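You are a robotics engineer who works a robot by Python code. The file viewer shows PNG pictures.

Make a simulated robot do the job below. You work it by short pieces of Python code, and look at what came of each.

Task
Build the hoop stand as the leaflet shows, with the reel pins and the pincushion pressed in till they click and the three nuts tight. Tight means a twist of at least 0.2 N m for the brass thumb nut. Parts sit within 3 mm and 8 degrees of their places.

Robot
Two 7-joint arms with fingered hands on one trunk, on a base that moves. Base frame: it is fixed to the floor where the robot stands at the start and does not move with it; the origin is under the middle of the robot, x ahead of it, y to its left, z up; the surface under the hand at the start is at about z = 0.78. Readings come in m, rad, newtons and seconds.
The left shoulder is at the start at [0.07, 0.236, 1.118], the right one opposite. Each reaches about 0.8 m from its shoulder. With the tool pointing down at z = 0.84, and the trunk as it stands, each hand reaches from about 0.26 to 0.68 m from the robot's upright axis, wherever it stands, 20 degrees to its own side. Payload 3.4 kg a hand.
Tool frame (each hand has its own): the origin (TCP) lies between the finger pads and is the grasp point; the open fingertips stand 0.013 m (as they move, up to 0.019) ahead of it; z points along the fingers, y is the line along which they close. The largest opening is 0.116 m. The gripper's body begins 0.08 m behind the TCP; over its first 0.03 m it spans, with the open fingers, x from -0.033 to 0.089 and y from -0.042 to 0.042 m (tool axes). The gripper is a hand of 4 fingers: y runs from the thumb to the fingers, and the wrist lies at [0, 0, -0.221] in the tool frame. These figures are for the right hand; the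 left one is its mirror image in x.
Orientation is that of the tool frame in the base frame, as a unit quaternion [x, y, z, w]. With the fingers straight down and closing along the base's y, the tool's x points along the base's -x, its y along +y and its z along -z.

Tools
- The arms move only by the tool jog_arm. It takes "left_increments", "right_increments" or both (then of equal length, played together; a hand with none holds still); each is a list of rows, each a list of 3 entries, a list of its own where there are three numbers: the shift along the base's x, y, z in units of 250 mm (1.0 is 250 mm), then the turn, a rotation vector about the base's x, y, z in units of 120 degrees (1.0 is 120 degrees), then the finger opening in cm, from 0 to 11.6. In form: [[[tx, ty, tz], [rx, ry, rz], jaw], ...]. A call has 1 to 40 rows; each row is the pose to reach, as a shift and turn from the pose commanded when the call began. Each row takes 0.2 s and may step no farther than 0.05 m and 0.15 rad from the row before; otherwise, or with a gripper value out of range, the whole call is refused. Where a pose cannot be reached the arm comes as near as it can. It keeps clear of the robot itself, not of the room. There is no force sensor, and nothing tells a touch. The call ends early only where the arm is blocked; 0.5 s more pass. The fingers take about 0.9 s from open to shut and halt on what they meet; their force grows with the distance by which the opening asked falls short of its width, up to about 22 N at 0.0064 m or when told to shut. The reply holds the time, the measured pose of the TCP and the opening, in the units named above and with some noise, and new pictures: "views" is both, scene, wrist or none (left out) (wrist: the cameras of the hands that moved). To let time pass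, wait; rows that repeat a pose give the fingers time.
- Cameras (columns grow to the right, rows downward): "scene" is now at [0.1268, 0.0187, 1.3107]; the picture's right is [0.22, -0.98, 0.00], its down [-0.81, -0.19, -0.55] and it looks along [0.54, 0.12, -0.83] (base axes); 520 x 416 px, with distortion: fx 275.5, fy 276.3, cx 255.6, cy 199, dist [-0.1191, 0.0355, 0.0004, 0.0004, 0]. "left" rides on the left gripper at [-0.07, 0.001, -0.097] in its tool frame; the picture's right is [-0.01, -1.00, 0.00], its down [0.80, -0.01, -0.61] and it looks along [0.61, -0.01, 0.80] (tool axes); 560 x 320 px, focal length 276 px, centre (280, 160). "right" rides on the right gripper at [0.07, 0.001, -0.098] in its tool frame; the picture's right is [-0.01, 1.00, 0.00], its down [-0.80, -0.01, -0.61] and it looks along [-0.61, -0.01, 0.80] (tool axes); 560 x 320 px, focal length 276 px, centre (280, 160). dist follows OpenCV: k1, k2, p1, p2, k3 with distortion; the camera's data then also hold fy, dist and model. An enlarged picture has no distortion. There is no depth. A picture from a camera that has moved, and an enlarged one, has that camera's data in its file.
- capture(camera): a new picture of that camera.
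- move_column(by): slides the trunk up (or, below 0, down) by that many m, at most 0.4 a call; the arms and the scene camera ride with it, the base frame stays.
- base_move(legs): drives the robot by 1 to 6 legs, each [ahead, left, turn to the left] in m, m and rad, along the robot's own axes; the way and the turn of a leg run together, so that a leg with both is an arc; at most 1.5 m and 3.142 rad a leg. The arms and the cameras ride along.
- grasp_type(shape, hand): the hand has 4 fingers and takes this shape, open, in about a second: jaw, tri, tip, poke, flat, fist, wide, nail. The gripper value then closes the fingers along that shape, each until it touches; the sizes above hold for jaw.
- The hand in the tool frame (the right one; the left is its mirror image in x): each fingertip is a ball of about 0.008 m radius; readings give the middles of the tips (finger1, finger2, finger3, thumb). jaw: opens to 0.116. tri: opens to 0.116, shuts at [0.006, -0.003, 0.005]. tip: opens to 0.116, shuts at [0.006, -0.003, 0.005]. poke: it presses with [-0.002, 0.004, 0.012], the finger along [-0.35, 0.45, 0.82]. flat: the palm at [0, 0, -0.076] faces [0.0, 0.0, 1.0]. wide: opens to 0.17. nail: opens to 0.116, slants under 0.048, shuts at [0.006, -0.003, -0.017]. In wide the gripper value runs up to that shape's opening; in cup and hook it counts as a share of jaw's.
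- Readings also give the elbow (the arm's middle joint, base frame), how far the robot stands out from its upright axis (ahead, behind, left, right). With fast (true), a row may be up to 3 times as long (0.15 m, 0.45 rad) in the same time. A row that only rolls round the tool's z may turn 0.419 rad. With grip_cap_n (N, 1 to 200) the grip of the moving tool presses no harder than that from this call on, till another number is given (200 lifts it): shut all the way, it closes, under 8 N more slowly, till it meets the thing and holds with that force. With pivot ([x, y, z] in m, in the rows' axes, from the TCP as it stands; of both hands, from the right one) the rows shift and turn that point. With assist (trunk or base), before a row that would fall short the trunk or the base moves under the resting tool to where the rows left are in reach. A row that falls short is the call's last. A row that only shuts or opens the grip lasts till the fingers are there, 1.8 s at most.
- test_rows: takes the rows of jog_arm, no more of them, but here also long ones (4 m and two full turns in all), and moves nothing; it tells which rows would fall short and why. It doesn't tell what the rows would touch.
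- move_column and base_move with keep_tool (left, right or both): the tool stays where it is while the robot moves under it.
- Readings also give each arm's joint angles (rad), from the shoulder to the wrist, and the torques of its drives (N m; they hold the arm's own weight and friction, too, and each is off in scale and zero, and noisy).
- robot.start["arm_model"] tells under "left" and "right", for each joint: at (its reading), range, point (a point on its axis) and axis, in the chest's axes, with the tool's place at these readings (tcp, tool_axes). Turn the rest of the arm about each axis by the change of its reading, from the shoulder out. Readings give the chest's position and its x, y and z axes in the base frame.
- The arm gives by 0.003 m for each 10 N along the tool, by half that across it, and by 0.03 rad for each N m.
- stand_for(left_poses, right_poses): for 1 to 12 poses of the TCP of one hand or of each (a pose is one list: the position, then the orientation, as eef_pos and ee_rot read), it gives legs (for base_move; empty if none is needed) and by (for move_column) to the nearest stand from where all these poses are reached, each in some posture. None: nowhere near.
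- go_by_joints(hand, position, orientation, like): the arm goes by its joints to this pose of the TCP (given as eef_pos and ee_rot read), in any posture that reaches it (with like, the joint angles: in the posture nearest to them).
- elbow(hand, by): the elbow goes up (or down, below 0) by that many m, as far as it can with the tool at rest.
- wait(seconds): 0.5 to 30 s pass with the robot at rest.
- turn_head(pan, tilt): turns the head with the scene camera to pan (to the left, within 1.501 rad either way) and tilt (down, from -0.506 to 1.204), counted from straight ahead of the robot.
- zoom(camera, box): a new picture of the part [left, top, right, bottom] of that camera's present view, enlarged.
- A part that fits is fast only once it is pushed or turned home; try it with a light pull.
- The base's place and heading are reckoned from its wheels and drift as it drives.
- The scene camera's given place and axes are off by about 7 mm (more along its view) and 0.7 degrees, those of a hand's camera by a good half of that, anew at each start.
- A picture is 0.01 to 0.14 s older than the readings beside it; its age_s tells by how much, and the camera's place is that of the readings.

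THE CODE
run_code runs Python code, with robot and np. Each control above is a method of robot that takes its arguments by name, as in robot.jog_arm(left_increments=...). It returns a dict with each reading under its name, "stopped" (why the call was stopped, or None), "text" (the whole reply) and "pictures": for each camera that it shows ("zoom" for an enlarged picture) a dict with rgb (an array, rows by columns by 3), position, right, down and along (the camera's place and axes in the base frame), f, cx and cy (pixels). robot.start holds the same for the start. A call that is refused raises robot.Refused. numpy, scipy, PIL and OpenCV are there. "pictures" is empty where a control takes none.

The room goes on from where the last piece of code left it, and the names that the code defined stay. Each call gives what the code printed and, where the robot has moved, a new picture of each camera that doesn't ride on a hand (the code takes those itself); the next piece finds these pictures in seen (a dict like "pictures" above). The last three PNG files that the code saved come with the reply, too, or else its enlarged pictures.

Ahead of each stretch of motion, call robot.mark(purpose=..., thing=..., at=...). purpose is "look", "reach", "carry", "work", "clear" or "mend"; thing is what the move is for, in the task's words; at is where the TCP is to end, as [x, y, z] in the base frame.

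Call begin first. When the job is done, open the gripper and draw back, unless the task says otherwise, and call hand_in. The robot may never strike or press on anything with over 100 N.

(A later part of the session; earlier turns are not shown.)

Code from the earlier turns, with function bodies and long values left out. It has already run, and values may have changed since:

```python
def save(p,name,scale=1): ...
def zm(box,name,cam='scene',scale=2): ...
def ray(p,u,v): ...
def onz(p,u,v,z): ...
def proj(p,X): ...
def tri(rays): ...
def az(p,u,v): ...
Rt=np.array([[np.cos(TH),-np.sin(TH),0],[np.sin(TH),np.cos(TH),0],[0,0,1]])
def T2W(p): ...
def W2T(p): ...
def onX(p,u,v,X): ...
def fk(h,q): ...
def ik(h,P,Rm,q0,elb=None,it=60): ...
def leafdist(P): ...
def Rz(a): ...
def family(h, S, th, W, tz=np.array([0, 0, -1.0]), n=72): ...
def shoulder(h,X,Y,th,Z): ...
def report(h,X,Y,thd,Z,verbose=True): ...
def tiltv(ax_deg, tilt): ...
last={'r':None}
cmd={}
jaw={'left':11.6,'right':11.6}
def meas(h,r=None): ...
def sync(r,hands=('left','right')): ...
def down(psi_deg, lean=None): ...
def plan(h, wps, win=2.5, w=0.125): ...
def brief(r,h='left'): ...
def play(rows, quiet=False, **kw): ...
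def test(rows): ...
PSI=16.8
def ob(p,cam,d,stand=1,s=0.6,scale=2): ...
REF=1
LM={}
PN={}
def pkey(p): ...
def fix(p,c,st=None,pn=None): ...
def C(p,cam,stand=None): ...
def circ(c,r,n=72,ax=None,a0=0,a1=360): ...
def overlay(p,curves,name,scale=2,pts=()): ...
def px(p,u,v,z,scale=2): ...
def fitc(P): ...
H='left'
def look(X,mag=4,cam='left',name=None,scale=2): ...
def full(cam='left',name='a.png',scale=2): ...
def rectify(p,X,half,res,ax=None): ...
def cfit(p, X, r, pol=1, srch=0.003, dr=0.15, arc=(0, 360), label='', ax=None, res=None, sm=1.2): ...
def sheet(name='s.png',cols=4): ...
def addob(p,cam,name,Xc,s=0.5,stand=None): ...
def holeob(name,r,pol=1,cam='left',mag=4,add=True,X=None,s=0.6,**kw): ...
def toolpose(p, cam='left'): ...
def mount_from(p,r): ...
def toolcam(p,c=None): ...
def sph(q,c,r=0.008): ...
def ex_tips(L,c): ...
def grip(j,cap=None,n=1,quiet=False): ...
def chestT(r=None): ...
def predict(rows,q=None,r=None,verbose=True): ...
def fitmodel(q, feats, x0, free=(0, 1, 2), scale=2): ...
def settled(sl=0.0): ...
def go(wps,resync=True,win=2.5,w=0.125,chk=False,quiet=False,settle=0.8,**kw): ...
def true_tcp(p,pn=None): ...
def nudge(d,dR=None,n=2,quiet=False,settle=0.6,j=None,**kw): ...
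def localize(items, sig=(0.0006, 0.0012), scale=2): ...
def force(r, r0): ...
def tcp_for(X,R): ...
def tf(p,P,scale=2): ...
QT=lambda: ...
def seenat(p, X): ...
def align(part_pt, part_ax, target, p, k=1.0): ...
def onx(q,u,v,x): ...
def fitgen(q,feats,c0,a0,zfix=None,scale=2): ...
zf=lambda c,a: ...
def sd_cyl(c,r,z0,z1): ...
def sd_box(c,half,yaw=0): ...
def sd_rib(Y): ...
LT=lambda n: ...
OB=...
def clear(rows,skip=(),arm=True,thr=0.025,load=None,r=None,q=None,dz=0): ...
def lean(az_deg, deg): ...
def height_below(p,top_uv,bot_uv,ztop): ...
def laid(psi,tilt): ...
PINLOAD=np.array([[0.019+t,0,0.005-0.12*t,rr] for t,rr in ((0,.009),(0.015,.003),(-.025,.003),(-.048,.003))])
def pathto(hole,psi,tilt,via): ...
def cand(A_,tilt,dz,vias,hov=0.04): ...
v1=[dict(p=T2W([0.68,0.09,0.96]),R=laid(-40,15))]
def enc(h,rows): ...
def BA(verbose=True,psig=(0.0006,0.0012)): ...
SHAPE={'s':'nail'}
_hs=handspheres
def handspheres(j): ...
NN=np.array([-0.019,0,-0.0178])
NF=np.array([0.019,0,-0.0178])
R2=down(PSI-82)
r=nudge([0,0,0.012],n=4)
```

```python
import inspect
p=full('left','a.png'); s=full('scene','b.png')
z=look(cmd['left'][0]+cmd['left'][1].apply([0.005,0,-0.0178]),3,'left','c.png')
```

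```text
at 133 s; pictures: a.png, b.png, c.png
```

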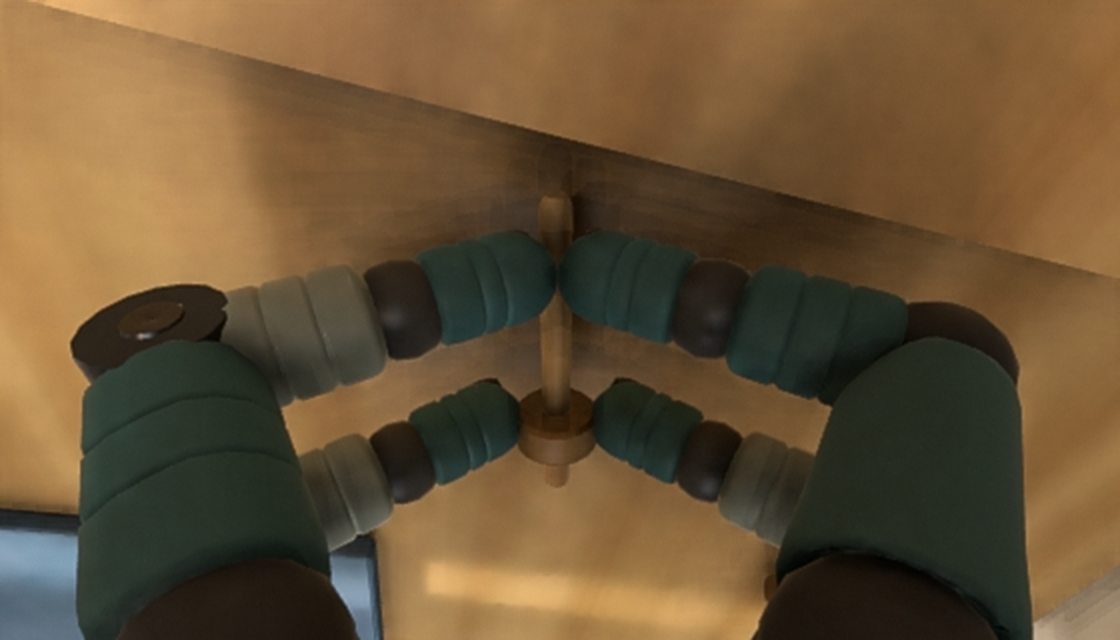

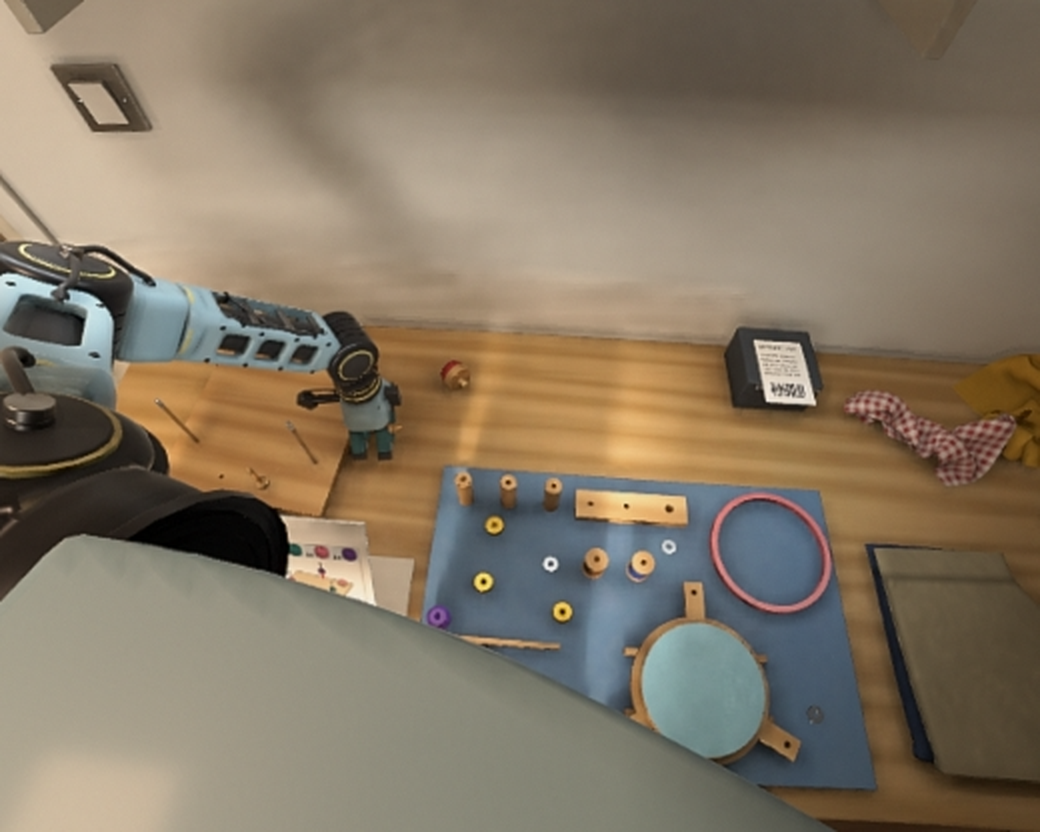

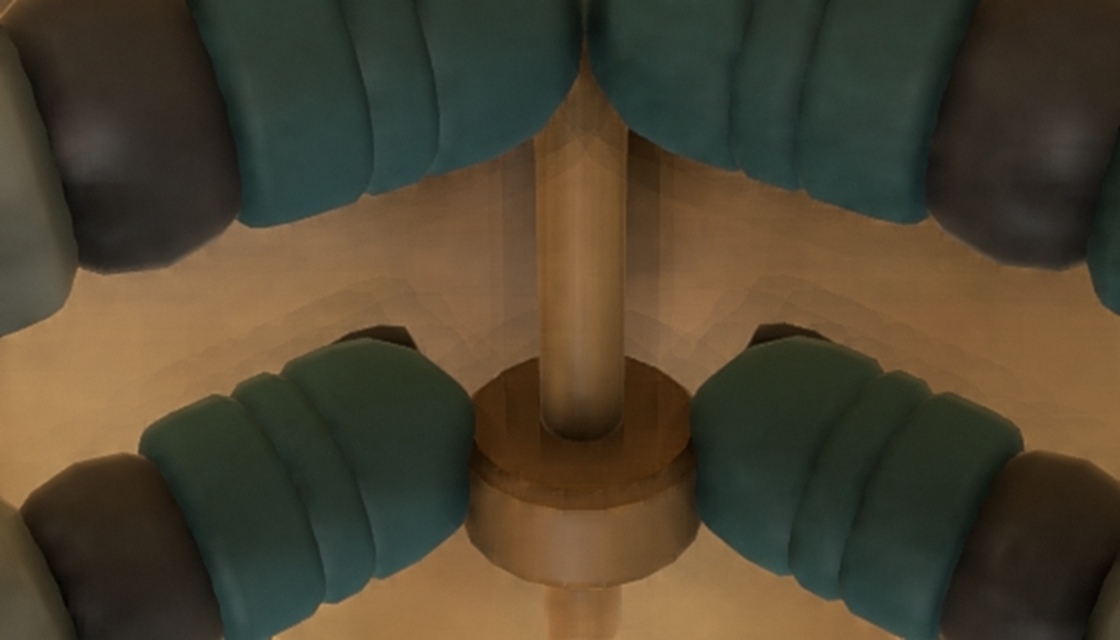

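```python
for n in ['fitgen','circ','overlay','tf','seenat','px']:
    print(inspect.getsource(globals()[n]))
print(W2T(cmd['left'][0]), NF, NN, PINLOAD, {k:LT(k) for k in ['pch','hL','hR']})
print(cand if 'cand' in globals() else None)
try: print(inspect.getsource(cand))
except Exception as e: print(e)
print(last['r']['text'])
```

```text
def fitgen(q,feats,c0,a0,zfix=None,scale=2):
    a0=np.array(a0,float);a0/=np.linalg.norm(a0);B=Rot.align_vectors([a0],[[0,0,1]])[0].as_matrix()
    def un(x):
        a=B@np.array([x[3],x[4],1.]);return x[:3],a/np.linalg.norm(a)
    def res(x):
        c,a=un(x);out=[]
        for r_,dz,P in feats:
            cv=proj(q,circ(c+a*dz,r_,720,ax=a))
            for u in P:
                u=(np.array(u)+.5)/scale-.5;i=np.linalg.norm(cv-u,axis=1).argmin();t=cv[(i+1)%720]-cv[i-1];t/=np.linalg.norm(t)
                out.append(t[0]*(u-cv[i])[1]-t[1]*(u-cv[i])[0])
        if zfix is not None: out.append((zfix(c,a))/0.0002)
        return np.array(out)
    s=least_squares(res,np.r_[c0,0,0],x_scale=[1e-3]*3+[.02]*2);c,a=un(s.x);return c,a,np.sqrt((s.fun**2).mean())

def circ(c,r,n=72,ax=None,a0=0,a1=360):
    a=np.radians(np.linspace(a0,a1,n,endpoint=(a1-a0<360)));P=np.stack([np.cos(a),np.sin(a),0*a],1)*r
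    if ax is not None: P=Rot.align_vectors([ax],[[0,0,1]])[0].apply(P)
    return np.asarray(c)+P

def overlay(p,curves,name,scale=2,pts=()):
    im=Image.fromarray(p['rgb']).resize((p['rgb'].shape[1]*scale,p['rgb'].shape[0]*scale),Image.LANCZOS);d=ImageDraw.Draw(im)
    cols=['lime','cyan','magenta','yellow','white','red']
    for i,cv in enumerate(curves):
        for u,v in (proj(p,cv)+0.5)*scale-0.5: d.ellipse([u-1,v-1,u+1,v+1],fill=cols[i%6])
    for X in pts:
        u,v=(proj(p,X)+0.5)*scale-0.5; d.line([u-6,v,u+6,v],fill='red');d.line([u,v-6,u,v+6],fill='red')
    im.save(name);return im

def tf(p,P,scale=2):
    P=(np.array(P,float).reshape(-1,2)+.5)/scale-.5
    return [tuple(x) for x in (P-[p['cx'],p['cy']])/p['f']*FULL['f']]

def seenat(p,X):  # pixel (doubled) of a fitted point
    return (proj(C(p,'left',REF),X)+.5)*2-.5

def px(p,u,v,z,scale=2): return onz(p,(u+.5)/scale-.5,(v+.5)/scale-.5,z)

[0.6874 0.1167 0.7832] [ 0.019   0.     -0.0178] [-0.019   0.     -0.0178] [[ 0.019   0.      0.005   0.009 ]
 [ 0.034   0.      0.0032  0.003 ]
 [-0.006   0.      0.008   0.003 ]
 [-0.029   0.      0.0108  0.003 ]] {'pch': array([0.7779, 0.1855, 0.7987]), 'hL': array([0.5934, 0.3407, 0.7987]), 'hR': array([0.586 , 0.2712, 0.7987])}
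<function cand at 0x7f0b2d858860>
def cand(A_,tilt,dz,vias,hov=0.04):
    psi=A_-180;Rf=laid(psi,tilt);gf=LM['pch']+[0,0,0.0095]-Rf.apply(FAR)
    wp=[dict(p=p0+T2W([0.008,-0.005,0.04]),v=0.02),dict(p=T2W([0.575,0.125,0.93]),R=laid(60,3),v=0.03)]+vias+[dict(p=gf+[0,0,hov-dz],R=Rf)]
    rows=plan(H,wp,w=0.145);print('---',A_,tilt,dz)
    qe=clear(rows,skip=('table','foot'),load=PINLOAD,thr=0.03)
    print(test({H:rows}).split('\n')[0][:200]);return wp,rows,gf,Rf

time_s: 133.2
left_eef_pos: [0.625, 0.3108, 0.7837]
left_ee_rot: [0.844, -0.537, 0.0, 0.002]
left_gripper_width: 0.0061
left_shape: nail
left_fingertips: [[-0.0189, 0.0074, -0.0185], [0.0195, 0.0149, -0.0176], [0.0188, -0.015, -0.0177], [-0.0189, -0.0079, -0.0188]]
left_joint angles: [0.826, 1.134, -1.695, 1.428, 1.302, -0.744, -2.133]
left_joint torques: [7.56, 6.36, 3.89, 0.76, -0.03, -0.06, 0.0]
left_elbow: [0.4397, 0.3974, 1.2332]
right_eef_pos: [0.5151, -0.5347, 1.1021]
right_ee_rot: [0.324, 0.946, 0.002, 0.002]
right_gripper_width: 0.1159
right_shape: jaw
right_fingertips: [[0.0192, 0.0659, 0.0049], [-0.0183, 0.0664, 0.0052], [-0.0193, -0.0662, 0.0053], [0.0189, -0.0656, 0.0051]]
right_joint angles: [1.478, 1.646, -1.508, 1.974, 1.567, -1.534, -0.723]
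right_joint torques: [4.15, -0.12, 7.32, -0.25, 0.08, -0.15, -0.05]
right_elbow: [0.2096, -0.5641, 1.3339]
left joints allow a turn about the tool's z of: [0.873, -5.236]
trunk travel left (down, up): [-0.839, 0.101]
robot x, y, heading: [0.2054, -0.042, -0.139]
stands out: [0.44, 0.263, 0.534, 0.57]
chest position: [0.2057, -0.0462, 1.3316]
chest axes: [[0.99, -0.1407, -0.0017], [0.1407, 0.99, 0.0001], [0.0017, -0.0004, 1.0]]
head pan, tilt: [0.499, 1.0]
at 133 s; pictures: none, as the robot has not moved
```

```python
q=toolcam(z)
feats=[(0.009,-0.005,[(582,586),(520,574),(645,574),(480,548),(686,546)]),(0.009,0.0038,[(582,507),(520,494),(645,494)]),(0.003,0.005,[(582,440),(550,428),(615,428)])]
c,a,e=fitgen(q,feats,[0.019,0,-0.0178],[-1,0,0.12]);print(c,a,e)
qf=toolcam(p)
overlay(qf,[circ(c+a*-0.005,0.009,ax=a),circ(c+a*0.005,0.009,ax=a),circ(c+a*0.0503,0.003,ax=a),circ(c+a*-0.017,0.003,ax=a)],'a.png')
overlay(q,[circ(c+a*-0.005,0.009,ax=a),circ(c+a*0.005,0.009,ax=a),circ(c+a*0.03,0.003,ax=a),circ(c+a*-0.017,0.003,ax=a)],'b.png')
print(v1)
```

```text
[ 0.0304  0.0007 -0.0072] [-0.9955  0.0023  0.0946] 1.118053455960206
[{'p': array([0.625 , 0.2827, 0.96  ]), 'R': Rotation.from_matrix(array([[ 0.8878, -0.3939, -0.2379],
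                            [-0.3805, -0.9191,  0.102 ],
                            [-0.2588,  0.    , -0.9659]]))}]
at 133 s; pictures: a.png, b.png
```

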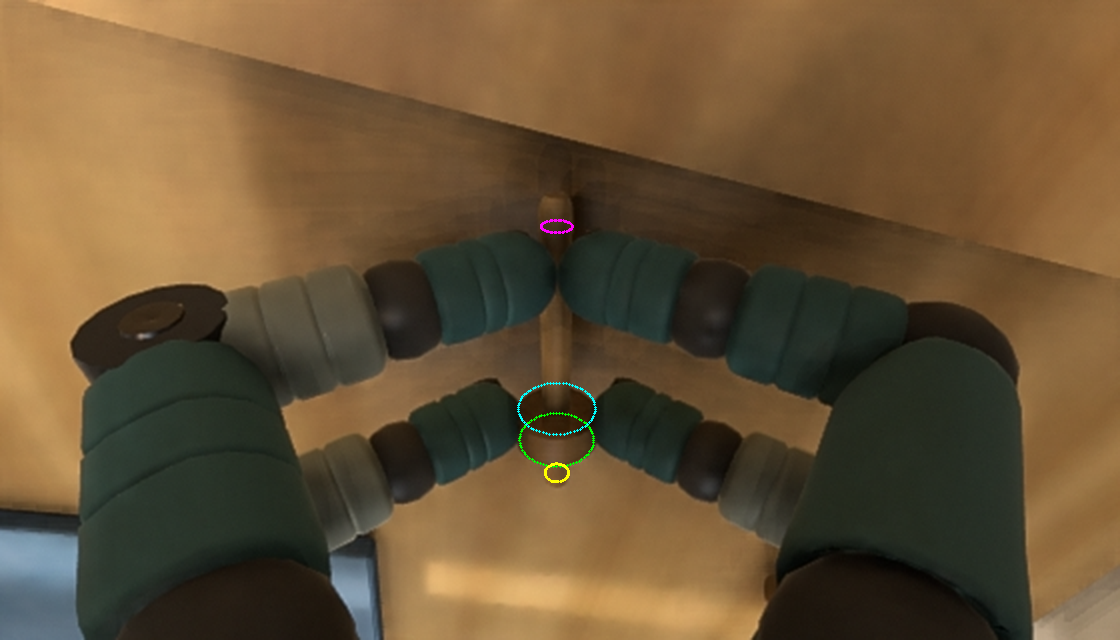

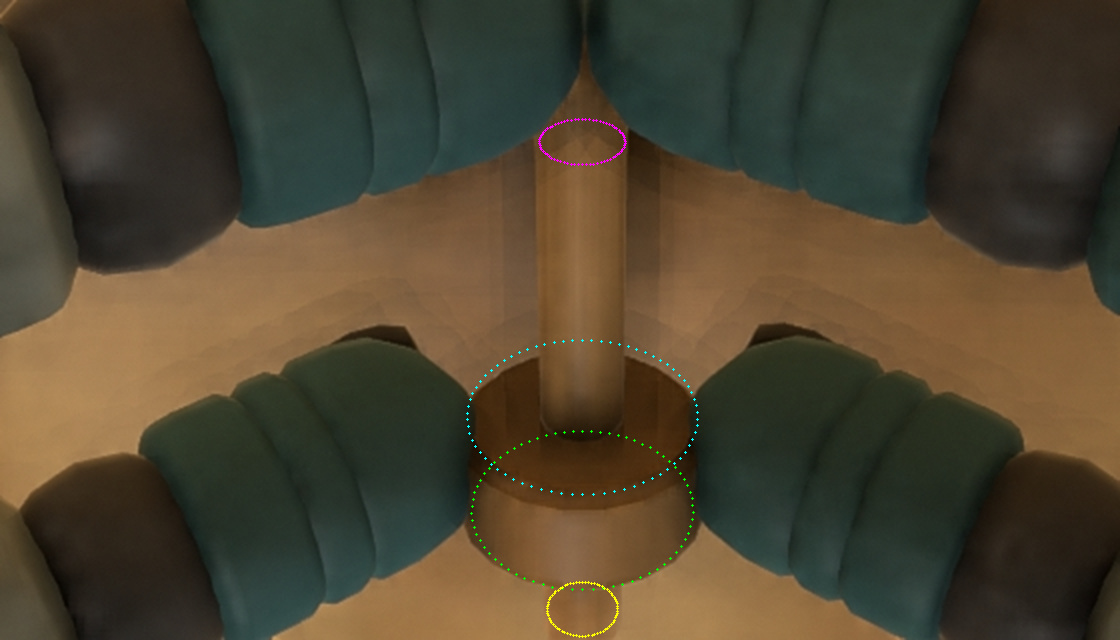

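```python
pa=np.array([-0.9955,0,0.095]);pcn=np.array([0.019,0.0005,-0.0174])
NLOAD=np.array([np.r_[pcn,0.009],np.r_[pcn-pa*0.014,0.003],np.r_[pcn+pa*0.025,0.003],np.r_[pcn+pa*0.048,0.003]])
OBsave=dict(OB)
def cand2(psi,tilt,hov=0.035,mid=None,verbose=True):
    p0,R0=cmd[H];Rf=laid(psi,tilt);gf=LM['pch']+[0,0,0.0095]-Rf.apply(pcn)
    wp=[dict(p=p0+[0,0,0.035],v=0.012)]+(mid or [])+[dict(p=gf+[0,0,hov],R=Rf,v=0.02)]
    rows=plan(H,wp,w=0.11);print('---',psi,tilt)
    qe=clear(rows,skip=('table','foot','pc'),load=NLOAD,thr=0.035)
    print(test({H:rows}).split('\n')[0][:300])
    qe=clear([(gf,Rf,0)],load=NLOAD,thr=0.03,q=qe,skip=('pc',))
    return wp,rows,gf,Rf
for psi,tilt in [(-145,79),(-140,82),(-135,79),(-125,79)]:
    mid=[dict(p=T2W([0.72,0.13,0.865]),R=laid(-95,35),v=0.02)]
    cand2(psi,tilt,mid=mid)
```

```text
--- -145 79
22 rows; plate 12mm(load,0), rodR 28mm(cam,0)
   ik err 0.0 joint margin 0.31 end q [ 0.92  0.74 -2.26  1.18  0.07 -1.51 -1.93] elbow [0.5605 0.1643 1.1859]
every row is in reach
1 rows; plate -6mm(load,0), table 12mm(load,0)
   ik err 0.0 joint margin 0.32 end q [ 0.8   0.61 -2.24  0.94  0.1  -1.41 -1.89] elbow [0.5444 0.1393 1.1542]
--- -140 82
22 rows; plate 12mm(load,0), rodR 28mm(cam,0), sp1 33mm(wrist,19)
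   ik err 0.0 joint margin 0.32 end q [ 0.89  0.66 -2.25  1.08  0.17 -1.55 -1.93] elbow [0.5585 0.146  1.1742]
every row is in reach
1 rows; plate -7mm(load,0), table 8mm(plug,0), sp1 28mm(wrist,0)
   ik err 0.0 joint margin 0.34 end q [ 0.76  0.52 -2.23  0.79  0.2  -1.44 -1.91] elbow [0.5365 0.1188 1.1404]
--- -135 79
21 rows; plate 12mm(load,0), rodR 28mm(cam,0)
   ik err 0.0 joint margin 0.36 end q [ 0.91  0.66 -2.21  1.08  0.25 -1.54 -1.97] elbow [0.562  0.1451 1.1786]
every row is in reach
1 rows; plate -6mm(load,0), table 12mm(load,0), sp1 26mm(wrist,0)
   ik err 0.0 joint margin 0.37 end q [ 0.79  0.53 -2.19  0.81  0.28 -1.43 -1.96] elbow [0.5419 0.1176 1.1458]
--- -125 79
20 rows; plate 12mm(load,0), rodR 28mm(cam,0)
   ik err 0.0 joint margin 0.41 end q [ 0.9   0.58 -2.15  0.93  0.42 -1.56 -2.02] elbow [0.5606 0.1232 1.1694]
every row is in reach
1 rows; plate -6mm(load,0), table 12mm(load,0), sp1 28mm(wrist,0)
   ik err 0.0 joint margin 0.43 end q [ 0.76  0.41 -2.13  0.57  0.45 -1.41 -2.05] elbow [0.5318 0.0881 1.1322]
at 133 s; pictures: scene
```

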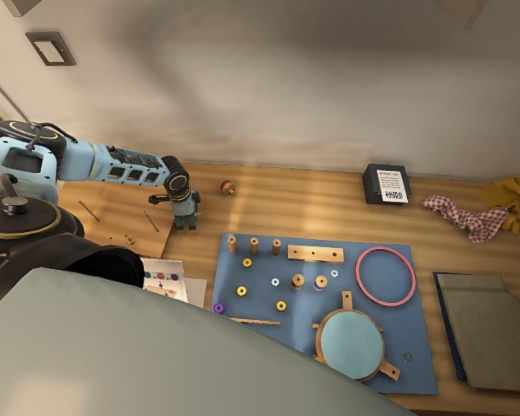

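```python
mid=[dict(p=T2W([0.72,0.13,0.865]),R=laid(-95,35),v=0.02)]
wp,rows,gf,Rf=cand2(-145,79,mid=mid)
robot.mark(purpose='mend',thing='reel pin',at=[float(x) for x in gf])
z0=z
r=play({H:rows[:11]})
z=look(settled()[0]+settled()[1].apply([0.005,0,-0.0178]),3,'left','c.png')
print(r['left_fingertips'])
```

```text
--- -145 79
22 rows; plate 12mm(load,0), rodR 28mm(cam,0)
   ik err 0.0 joint margin 0.31 end q [ 0.92  0.74 -2.26  1.18  0.07 -1.51 -1.93] elbow [0.5605 0.1643 1.1859]
every row is in reach
1 rows; plate -6mm(load,0), table 12mm(load,0)
   ik err 0.0 joint margin 0.32 end q [ 0.8   0.61 -2.24  0.94  0.1  -1.41 -1.89] elbow [0.5444 0.1393 1.1542]
t=136.8 stop=None left p=[0.6549 0.3384 0.8638] err_mm=[-0.9779 -1.1461 -0.3145] rot_err_deg=[-0.14  0.33  0.41] w=0.0061
   q=[1.065, 0.929, -1.831, 1.47, 0.899, -1.464, -2.011] tq=[9.09, 3.21, 4.0, 0.41, -0.29, -0.36, 0.03] elbowT=[0.5736 0.1995 1.2355] chest=[0.206, -0.0466, 1.3321]
[[-0.0189, 0.0074, -0.0185], [0.0195, 0.0149, -0.0176], [0.0188, -0.015, -0.0177], [-0.0189, -0.0079, -0.0188]]
at 137 s; pictures: scene, c.png
```

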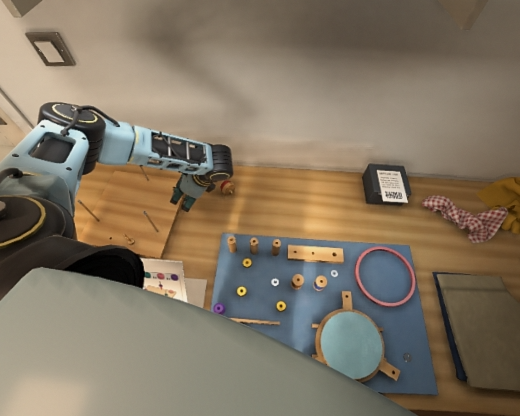

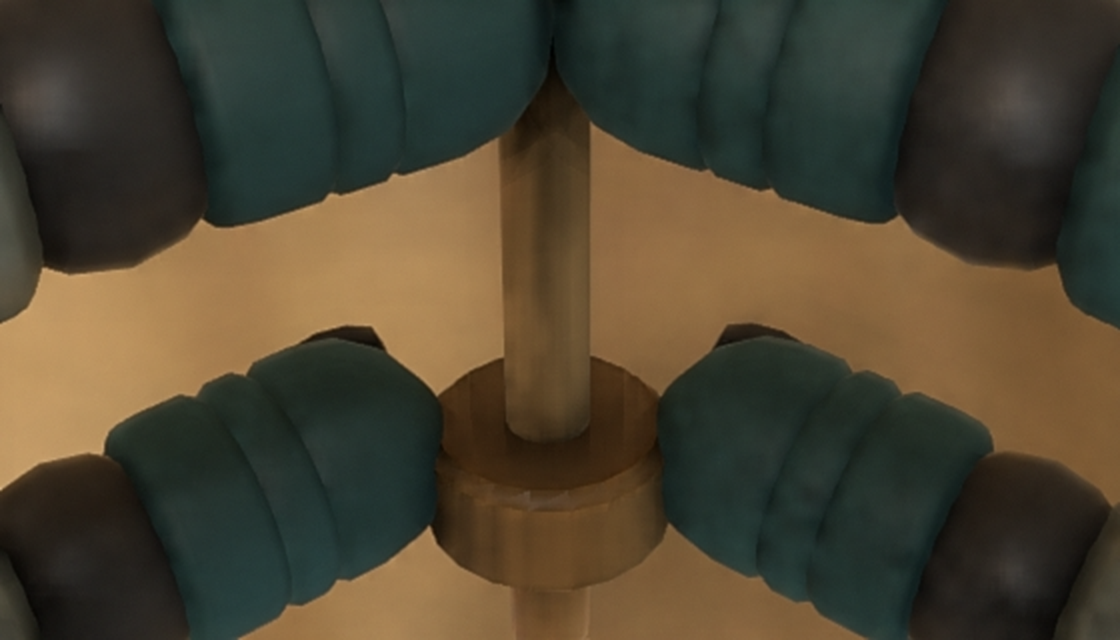

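```python
r=play({H:rows[11:]})
s=settled(0.6);print(s[0]-cmd[H][0])
pf=full('left','a.png')
z=look(s[0]+s[1].apply([0.035,0,-0.0178]),3,'left','c.png')
print(r['left_fingertips'], seenat(z,LM['pch']))
```

```text
t=139.5 stop=None left p=[0.7036 0.4185 0.8579] err_mm=[-0.6615  0.1659 -0.6639] rot_err_deg=[0.09 0.05 0.08] w=0.006
   q=[0.867, 0.766, -2.159, 1.196, 0.005, -1.52, -1.972] tq=[7.68, 3.91, 1.89, -0.81, -0.37, -0.76, -0.05] elbowT=[0.5587 0.1731 1.1819] chest=[0.2059, -0.0466, 1.3318]
[ 0.0005 -0.0009  0.0005]
[[-0.0189, 0.0074, -0.0185], [0.0195, 0.0149, -0.0176], [0.0188, -0.015, -0.0177], [-0.0189, -0.0079, -0.0188]] [544.2812 428.2156]
at 140 s; pictures: scene, a.png, c.png
```

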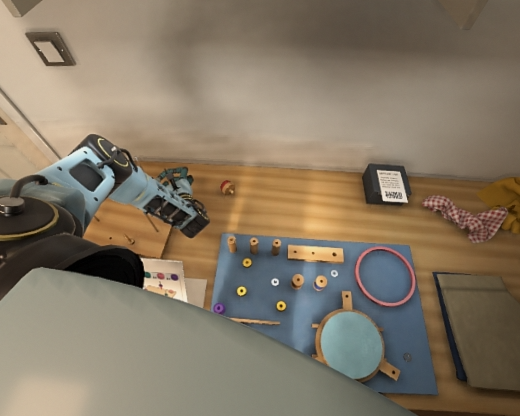

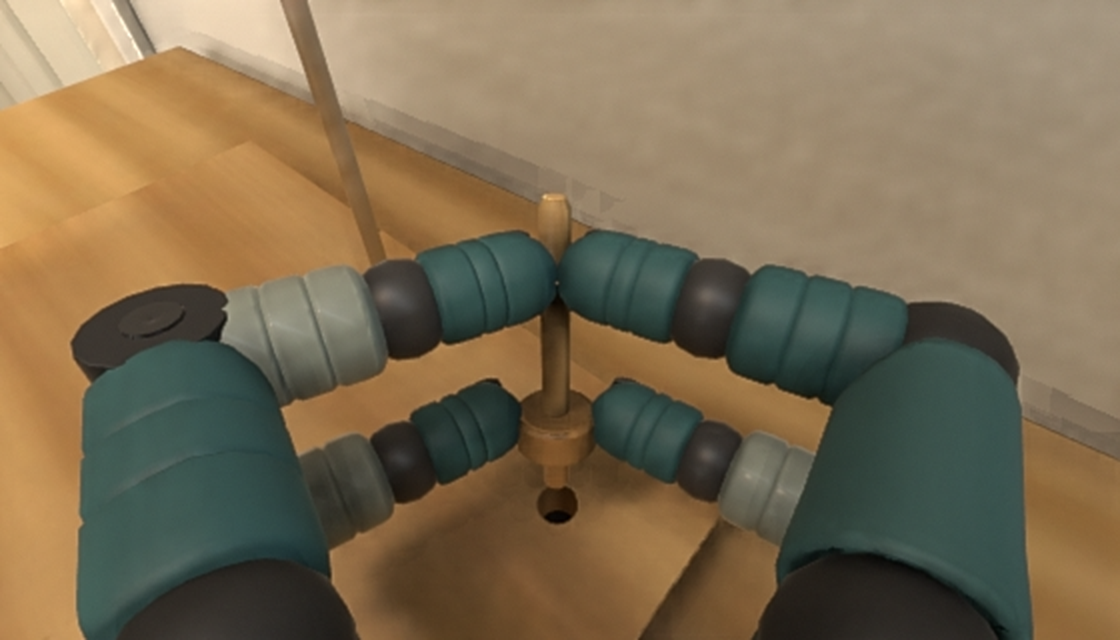

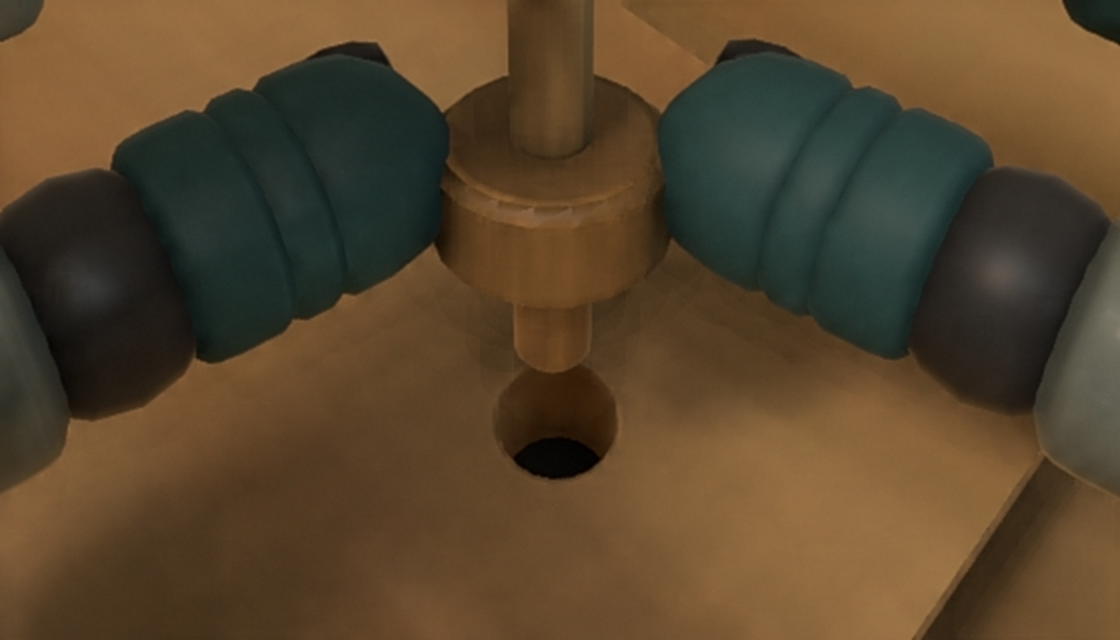

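```python
tp,tR=localize([(z,LM['pch'],(556,418))])
q=toolcam(z)
for L in (0.015,0.017,0.019):
    print(L,(proj(q,pcn-pa*L)+.5)*2-.5, (tp+tR.apply(pcn-pa*L)-LM['pch'])@Rt*1000)
print('collar',(tp+tR.apply(pcn)-LM['pch'])@Rt*1000, 'axis',tR.apply(pa)@Rt)
overlay(q,[circ(pcn+pa*-0.0045,0.0083,ax=pa),circ(pcn+pa*0.0045,0.0083,ax=pa),circ(pcn+pa*-0.017,0.0028,ax=pa)],'b.png')
```

```text
pose error mm/mrad [-1.13  0.01 -0.29 -0.05  0.71  0.22] res [-0.5  0.4]
0.015 [555.0217 324.4438] [-4.4078 -3.0775 30.234 ]
0.017 [554.9497 342.7026] [-4.8723 -3.3996 28.3155]
0.019 [554.8789 360.6541] [-5.3367 -3.7218 26.397 ]
collar [-0.9243 -0.6611 44.6228] axis [0.2322 0.1611 0.9593]
at 140 s; pictures: b.png
```

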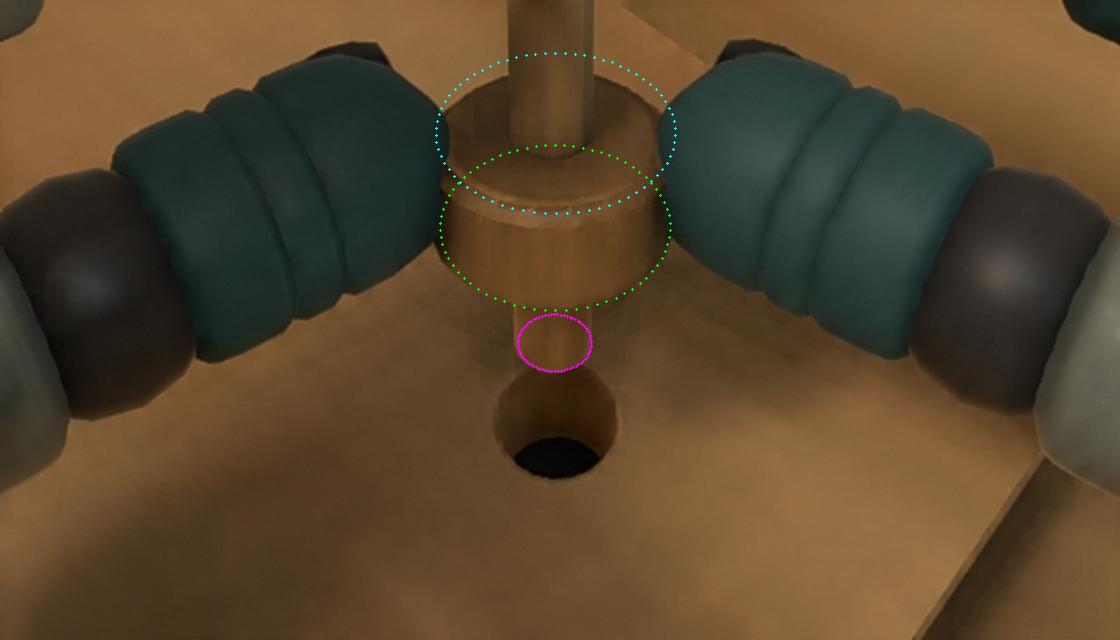

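```python
p0,R0=cmd[H]
d=T2W([0.00395,0.0028,0])
rows=[(p0+d*0.7+[0,0,-0.007],R0,0),(p0+d+[0,0,-0.015],R0,0),(p0+d+[0,0,-0.021],R0,0),(p0+d+[0,0,-0.024],R0,0)]
r=play({H:rows});r_free=r
s=settled(0.6)
z=look(s[0]+s[1].apply([0.035,0,-0.0178]),3,'left','c.png')
print(seenat(z,LM['pch']))
```

```text
t=140.8 stop=None left p=[0.7069 0.4226 0.8331] err_mm=[-0.3336  0.4438 -1.4639] rot_err_deg=[ 0.24 -0.05  0.16] w=0.006
   q=[0.791, 0.677, -2.145, 1.011, 0.021, -1.443, -1.941] tq=[7.78, 4.91, 1.59, -0.7, -0.33, -0.77, 0.01] elbowT=[0.5468 0.1598 1.1605] chest=[0.2059, -0.0466, 1.3318]
[549.5473 362.795 ]
at 141 s; pictures: scene, c.png
```

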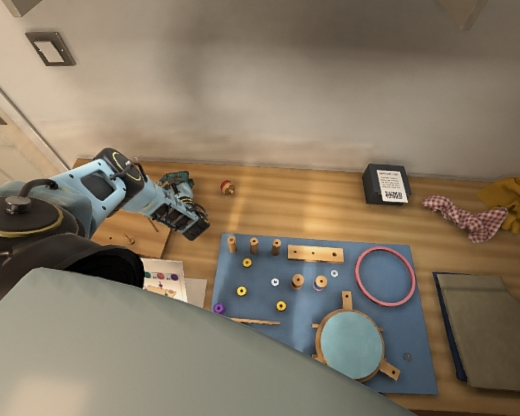

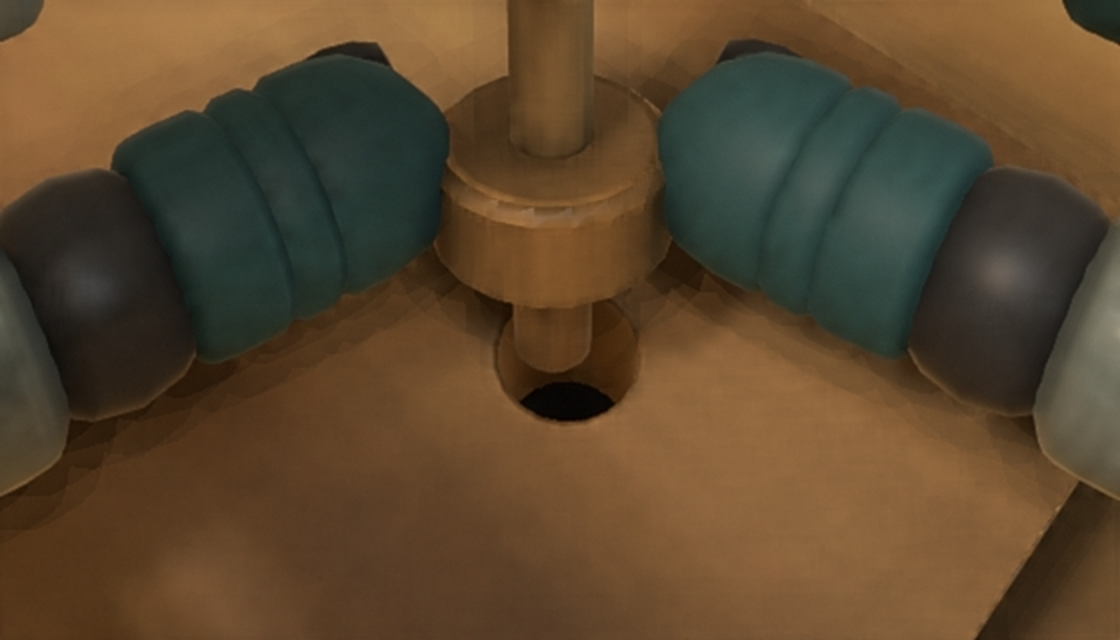

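```python
tp,tR=localize([(z,LM['pch'],(568,356))])
off=(tp+tR.apply(pcn)-LM['pch'])@Rt;print(off*1000)
tgt=np.array([0.0028,0.0019,0.0100]);d=T2W(tgt-off);print(d)
p0,R0=cmd[H]
rows=[(p0+d*[1,1,0.3],R0,0),(p0+d*[1,1,0.7],R0,0),(p0+d,R0,0)]
r=play({H:rows})
s=settled(0.6)
z=look(s[0]+s[1].apply([0.02,0,-0.0178]),2,'left','c.png')
print(seenat(z,LM['pch']),force(r,r_free))
```

```text
pose error mm/mrad [-1.24  0.46 -0.2   0.19  0.63  0.28] res [-0.5  0.2]
[ 2.989   3.2095 19.7718]
[ 0.0002 -0.0013 -0.0098]
t=141.9 stop=None left p=[0.7059 0.4198 0.8237] err_mm=[-1.5312 -1.048  -1.0921] rot_err_deg=[ 0.16 -0.09  0.09] w=0.006
   q=[0.756, 0.634, -2.136, 0.934, 0.026, -1.417, -1.932] tq=[7.19, 3.56, 1.7, -0.78, -0.14, -0.31, -0.03] elbowT=[0.5425 0.15   1.1501] chest=[0.2054, -0.046, 1.3318]
[551.5902 375.5917] [-17.4831  -9.234   24.1195]
at 142 s; pictures: scene, c.png
```

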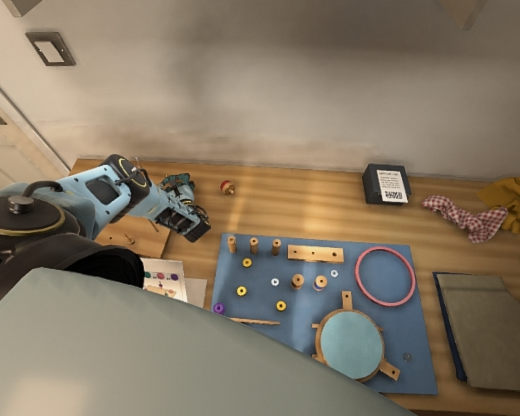

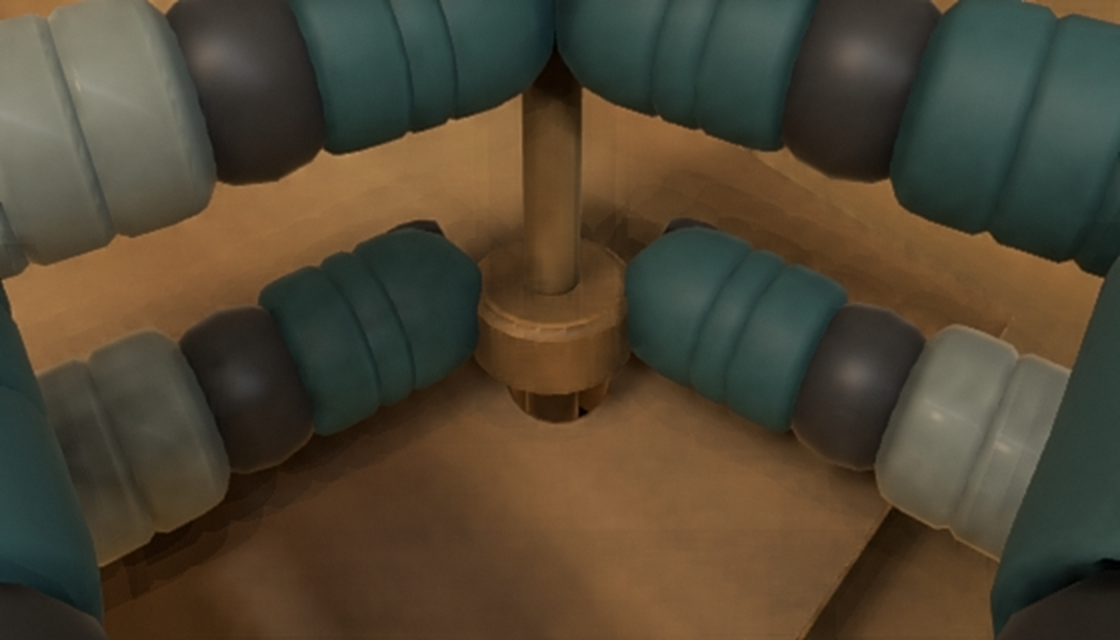

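```python
robot.mark(purpose='mend',thing='reel pin',at=[float(x) for x in cmd[H][0]])
r=grip(3.4)
s=settled(0.6)
z=look(s[0]+s[1].apply([0.005,0,-0.0178]),2,'left','c.png')
```

```text
t=143.0 stop=None left p=[0.7065 0.421  0.8227] err_mm=[-0.9312  0.152  -2.0921] rot_err_deg=[ 0.16 -0.09  0.09] w=0.0336
   q=[0.756, 0.632, -2.136, 0.932, 0.026, -1.417, -1.932] tq=[8.18, 4.49, 1.51, -1.09, -0.28, -0.71, -0.02] elbowT=[0.5425 0.15   1.1501] chest=[0.2056, -0.0458, 1.3317]
   tips [[-0.0182, 0.0239, -0.0171], [0.0196, 0.0238, -0.0168], [0.019, -0.0238, -0.0168], [-0.0189, -0.0253, -0.0176]]
at 143 s; pictures: scene, c.png
```

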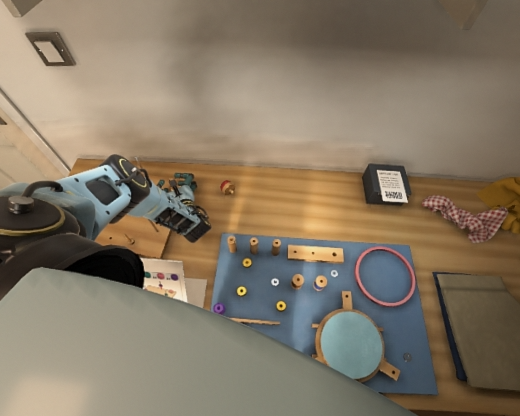

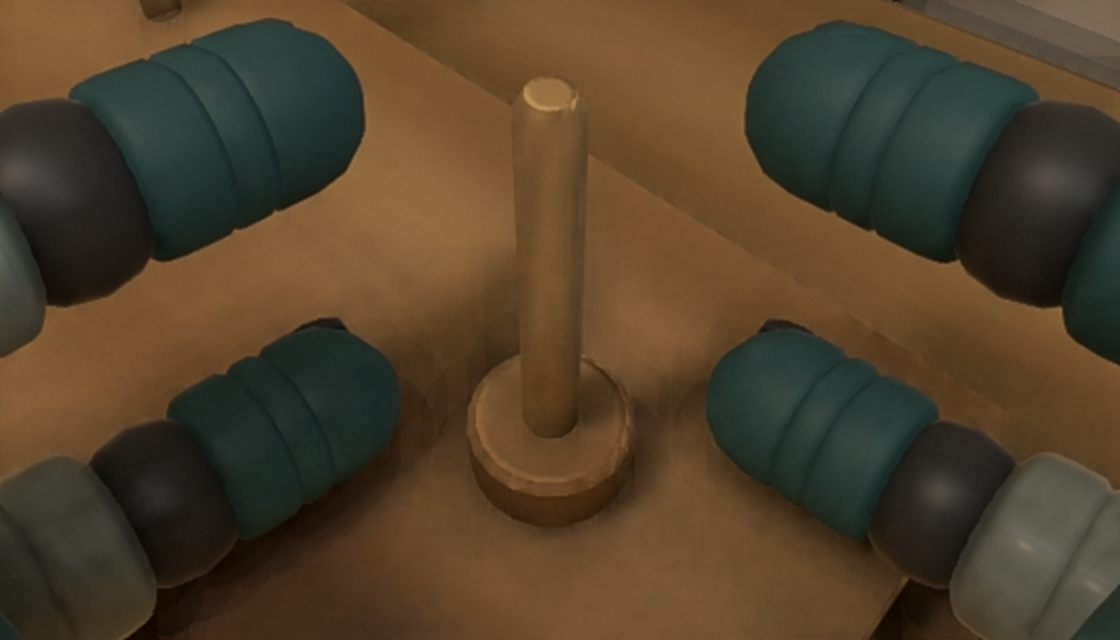

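```python
Cz=C(z,'left',REF)
PN[pkey(z)]=np.array([-1.2,0.3,-0.25,0.1,0.65,0.25])/1000
Cz=C(z,'left',REF)
cc=px(Cz,551,421,LM['pch'][2]+0.0095);ct=px(Cz,549,94,LM['pch'][2]+0.0553)
print((cc-LM['pch'])@Rt*1000,(ct-LM['pch'])@Rt*1000)
overlay(Cz,[circ(cc,0.0085),circ(cc-[0,0,0.0095],0.0085),circ(np.r_[cc[:2],LM['pch'][2]+0.0553],0.0025)],'b.png')
pin2=np.r_[cc[:2],LM['pch'][2]]
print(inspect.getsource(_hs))
import types
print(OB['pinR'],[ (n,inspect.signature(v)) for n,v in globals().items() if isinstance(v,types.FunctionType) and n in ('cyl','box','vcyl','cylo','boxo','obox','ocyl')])
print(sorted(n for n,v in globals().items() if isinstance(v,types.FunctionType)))
```

```text
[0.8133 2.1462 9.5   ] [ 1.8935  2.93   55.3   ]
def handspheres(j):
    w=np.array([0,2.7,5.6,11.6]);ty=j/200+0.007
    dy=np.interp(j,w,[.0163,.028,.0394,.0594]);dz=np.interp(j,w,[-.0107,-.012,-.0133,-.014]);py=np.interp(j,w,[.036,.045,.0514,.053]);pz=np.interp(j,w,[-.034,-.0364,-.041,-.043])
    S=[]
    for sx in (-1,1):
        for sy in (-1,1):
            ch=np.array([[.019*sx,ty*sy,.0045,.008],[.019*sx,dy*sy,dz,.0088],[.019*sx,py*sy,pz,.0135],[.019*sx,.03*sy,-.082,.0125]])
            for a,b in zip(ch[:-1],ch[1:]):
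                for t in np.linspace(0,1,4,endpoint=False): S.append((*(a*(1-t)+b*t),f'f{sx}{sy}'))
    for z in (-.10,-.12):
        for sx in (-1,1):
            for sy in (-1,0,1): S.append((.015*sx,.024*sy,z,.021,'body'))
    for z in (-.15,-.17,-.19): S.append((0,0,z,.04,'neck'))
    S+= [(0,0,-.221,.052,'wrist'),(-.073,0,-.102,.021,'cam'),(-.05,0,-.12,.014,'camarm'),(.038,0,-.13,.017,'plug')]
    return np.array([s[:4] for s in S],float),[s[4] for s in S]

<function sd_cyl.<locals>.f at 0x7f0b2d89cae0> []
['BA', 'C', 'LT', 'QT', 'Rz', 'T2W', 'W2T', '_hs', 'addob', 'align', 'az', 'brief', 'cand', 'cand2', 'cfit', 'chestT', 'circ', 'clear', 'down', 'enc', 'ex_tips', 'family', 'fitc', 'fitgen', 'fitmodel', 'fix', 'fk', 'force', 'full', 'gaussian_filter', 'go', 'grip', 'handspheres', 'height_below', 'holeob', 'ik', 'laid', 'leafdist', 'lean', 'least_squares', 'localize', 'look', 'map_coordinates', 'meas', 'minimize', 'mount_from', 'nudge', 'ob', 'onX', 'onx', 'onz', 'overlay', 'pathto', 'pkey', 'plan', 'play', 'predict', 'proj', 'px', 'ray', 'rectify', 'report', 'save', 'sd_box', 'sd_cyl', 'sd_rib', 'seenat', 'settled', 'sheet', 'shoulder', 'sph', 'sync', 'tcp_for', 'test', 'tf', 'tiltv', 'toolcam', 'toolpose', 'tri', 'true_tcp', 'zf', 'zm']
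at 143 s; pictures: b.png
```

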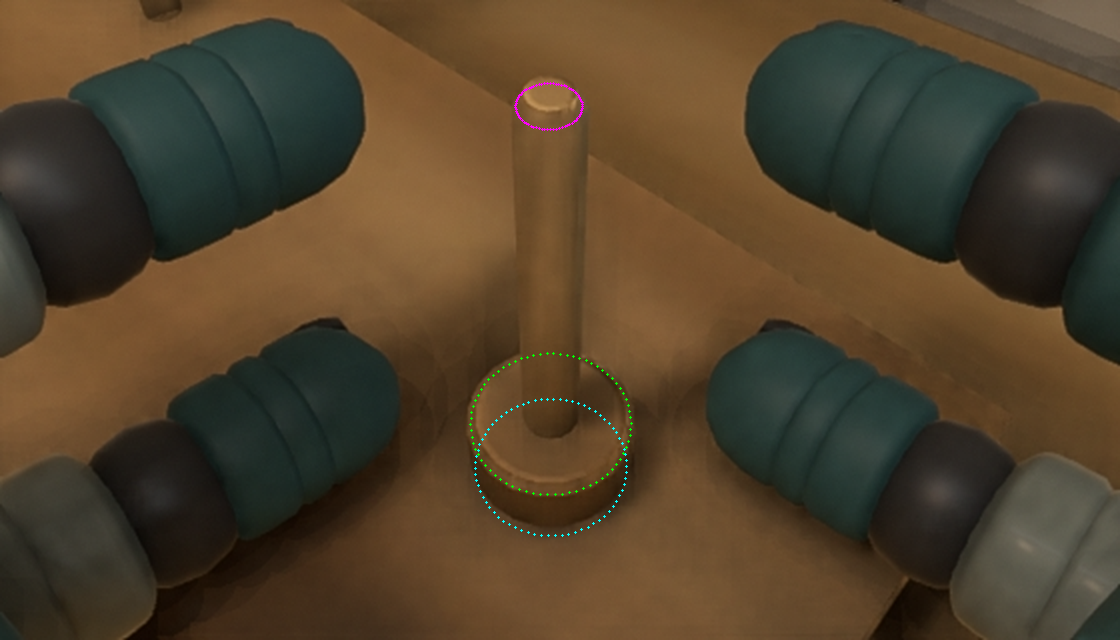

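```python
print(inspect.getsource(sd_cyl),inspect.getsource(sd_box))
cc=px(Cz,551,421,LM['pch'][2]+0.008);pin2=np.r_[cc[:2],LM['pch'][2]];print((pin2-LM['pch'])@Rt*1000)
pT=W2T(pin2)
OB['pin2']=sd_cyl(pT[0],pT[1],0.003,0.80,0.855) if True else None
```

```text
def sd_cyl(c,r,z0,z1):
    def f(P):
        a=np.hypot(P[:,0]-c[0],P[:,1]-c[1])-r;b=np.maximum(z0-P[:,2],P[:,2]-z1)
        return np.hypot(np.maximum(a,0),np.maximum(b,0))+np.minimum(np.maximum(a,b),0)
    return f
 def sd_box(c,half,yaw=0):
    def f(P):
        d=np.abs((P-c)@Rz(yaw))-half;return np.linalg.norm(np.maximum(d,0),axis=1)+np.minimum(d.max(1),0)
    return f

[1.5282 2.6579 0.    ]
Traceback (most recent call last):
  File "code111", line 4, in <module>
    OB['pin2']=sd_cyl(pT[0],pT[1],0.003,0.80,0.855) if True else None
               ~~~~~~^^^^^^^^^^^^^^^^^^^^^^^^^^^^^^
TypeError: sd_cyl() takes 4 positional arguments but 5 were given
at 143 s; pictures: none, as the robot has not moved
```

```python
OB['pin2']=sd_cyl(pT[:2],0.003,0.80,0.855)
OB['pc']=sd_cyl((0.795,0.013),0.028,0.78,0.828)
p0,R0=cmd[H]
psi_g=-20
Rg=down(PSI+psi_g)
hovp=tcp_for(pin2+[0,0,0.085],Rg)
wp1=[dict(p=p0+T2W([-0.008,-0.005,0.06]),v=0.025),dict(p=pin2+T2W([-0.005,-0.012,0.115]),R=laid(-100,35))]
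rows1=plan(H,wp1+[dict(p=hovp,R=Rg)],w=0.14)
qe=clear(rows1,skip=('table','foot'),thr=0.04)
print(test({H:rows1}))
SHAPE['s']='jaw'
clear([(hovp,Rg,11.6),(tcp_for(pin2+[0,0,0.0165],Rg),Rg,2.4)],q=qe,thr=0.04)
SHAPE['s']='nail'
```

```text
24 rows; plate 8mm(f1-1,0), pin2 10mm(f11,0), rodF 22mm(f-1-1,23), wall 23mm(f1-1,16)
   ik err 0.0 joint margin 0.41 end q [ 0.93  1.19 -1.43  1.15  1.54 -1.06 -1.53] elbow [0.5415 0.2568 1.259 ]
every row is in reach
left fingertips at the last pose, as now bent (base frame): [[0.689, 0.381, 0.905], [0.727, 0.379, 0.905], [0.73, 0.427, 0.905], [0.692, 0.43, 0.905]]
2 rows; pin2 8mm(f-11,1), plate 9mm(f-1-1,1), rodF 25mm(f-1-1,0), table 27mm(f-1-1,1)
   ik err 0.0 joint margin 0.83 end q [ 0.84  0.99 -1.45  0.86  1.6  -0.94 -1.65] elbow [0.5521 0.2197 1.2195]
at 143 s; pictures: scene
```

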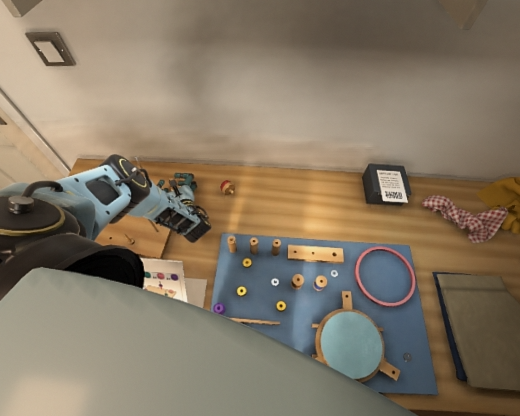

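```python
gp=tcp_for(pin2+[0,0,0.0165],Rg)
robot.mark(purpose='reach',thing='reel pin',at=[float(x) for x in gp])
r=play({H:rows1})
r=robot.grasp_type(shape='jaw',hand='left');last['r']=r;SHAPE['s']='jaw';jaw[H]=11.6
s=settled(0.3);print(s[0]-cmd[H][0])
z=look(pin2+[0,0,0.025],4,'left','c.png')
print(seenat(z,pin2+[0,0,0.008]),seenat(z,pin2+[0,0,0.0553]))
```

```text
t=148.6 stop=None left p=[0.7089 0.4047 0.8872] err_mm=[-1.1302  0.3638 -1.0331] rot_err_deg=[-0.34  0.24 -0.01] w=0.0339
   q=[0.901, 1.194, -1.395, 1.168, 1.531, -1.065, -1.524] tq=[8.89, 7.07, 4.72, 0.25, -0.07, -0.08, 0.03] elbowT=[0.5438 0.2602 1.2592] chest=[0.207, -0.0461, 1.3321]
[-0.0009  0.0015  0.0001]
[558.9684 245.4292] [553.6282 478.0865]
at 150 s; pictures: scene, c.png
```

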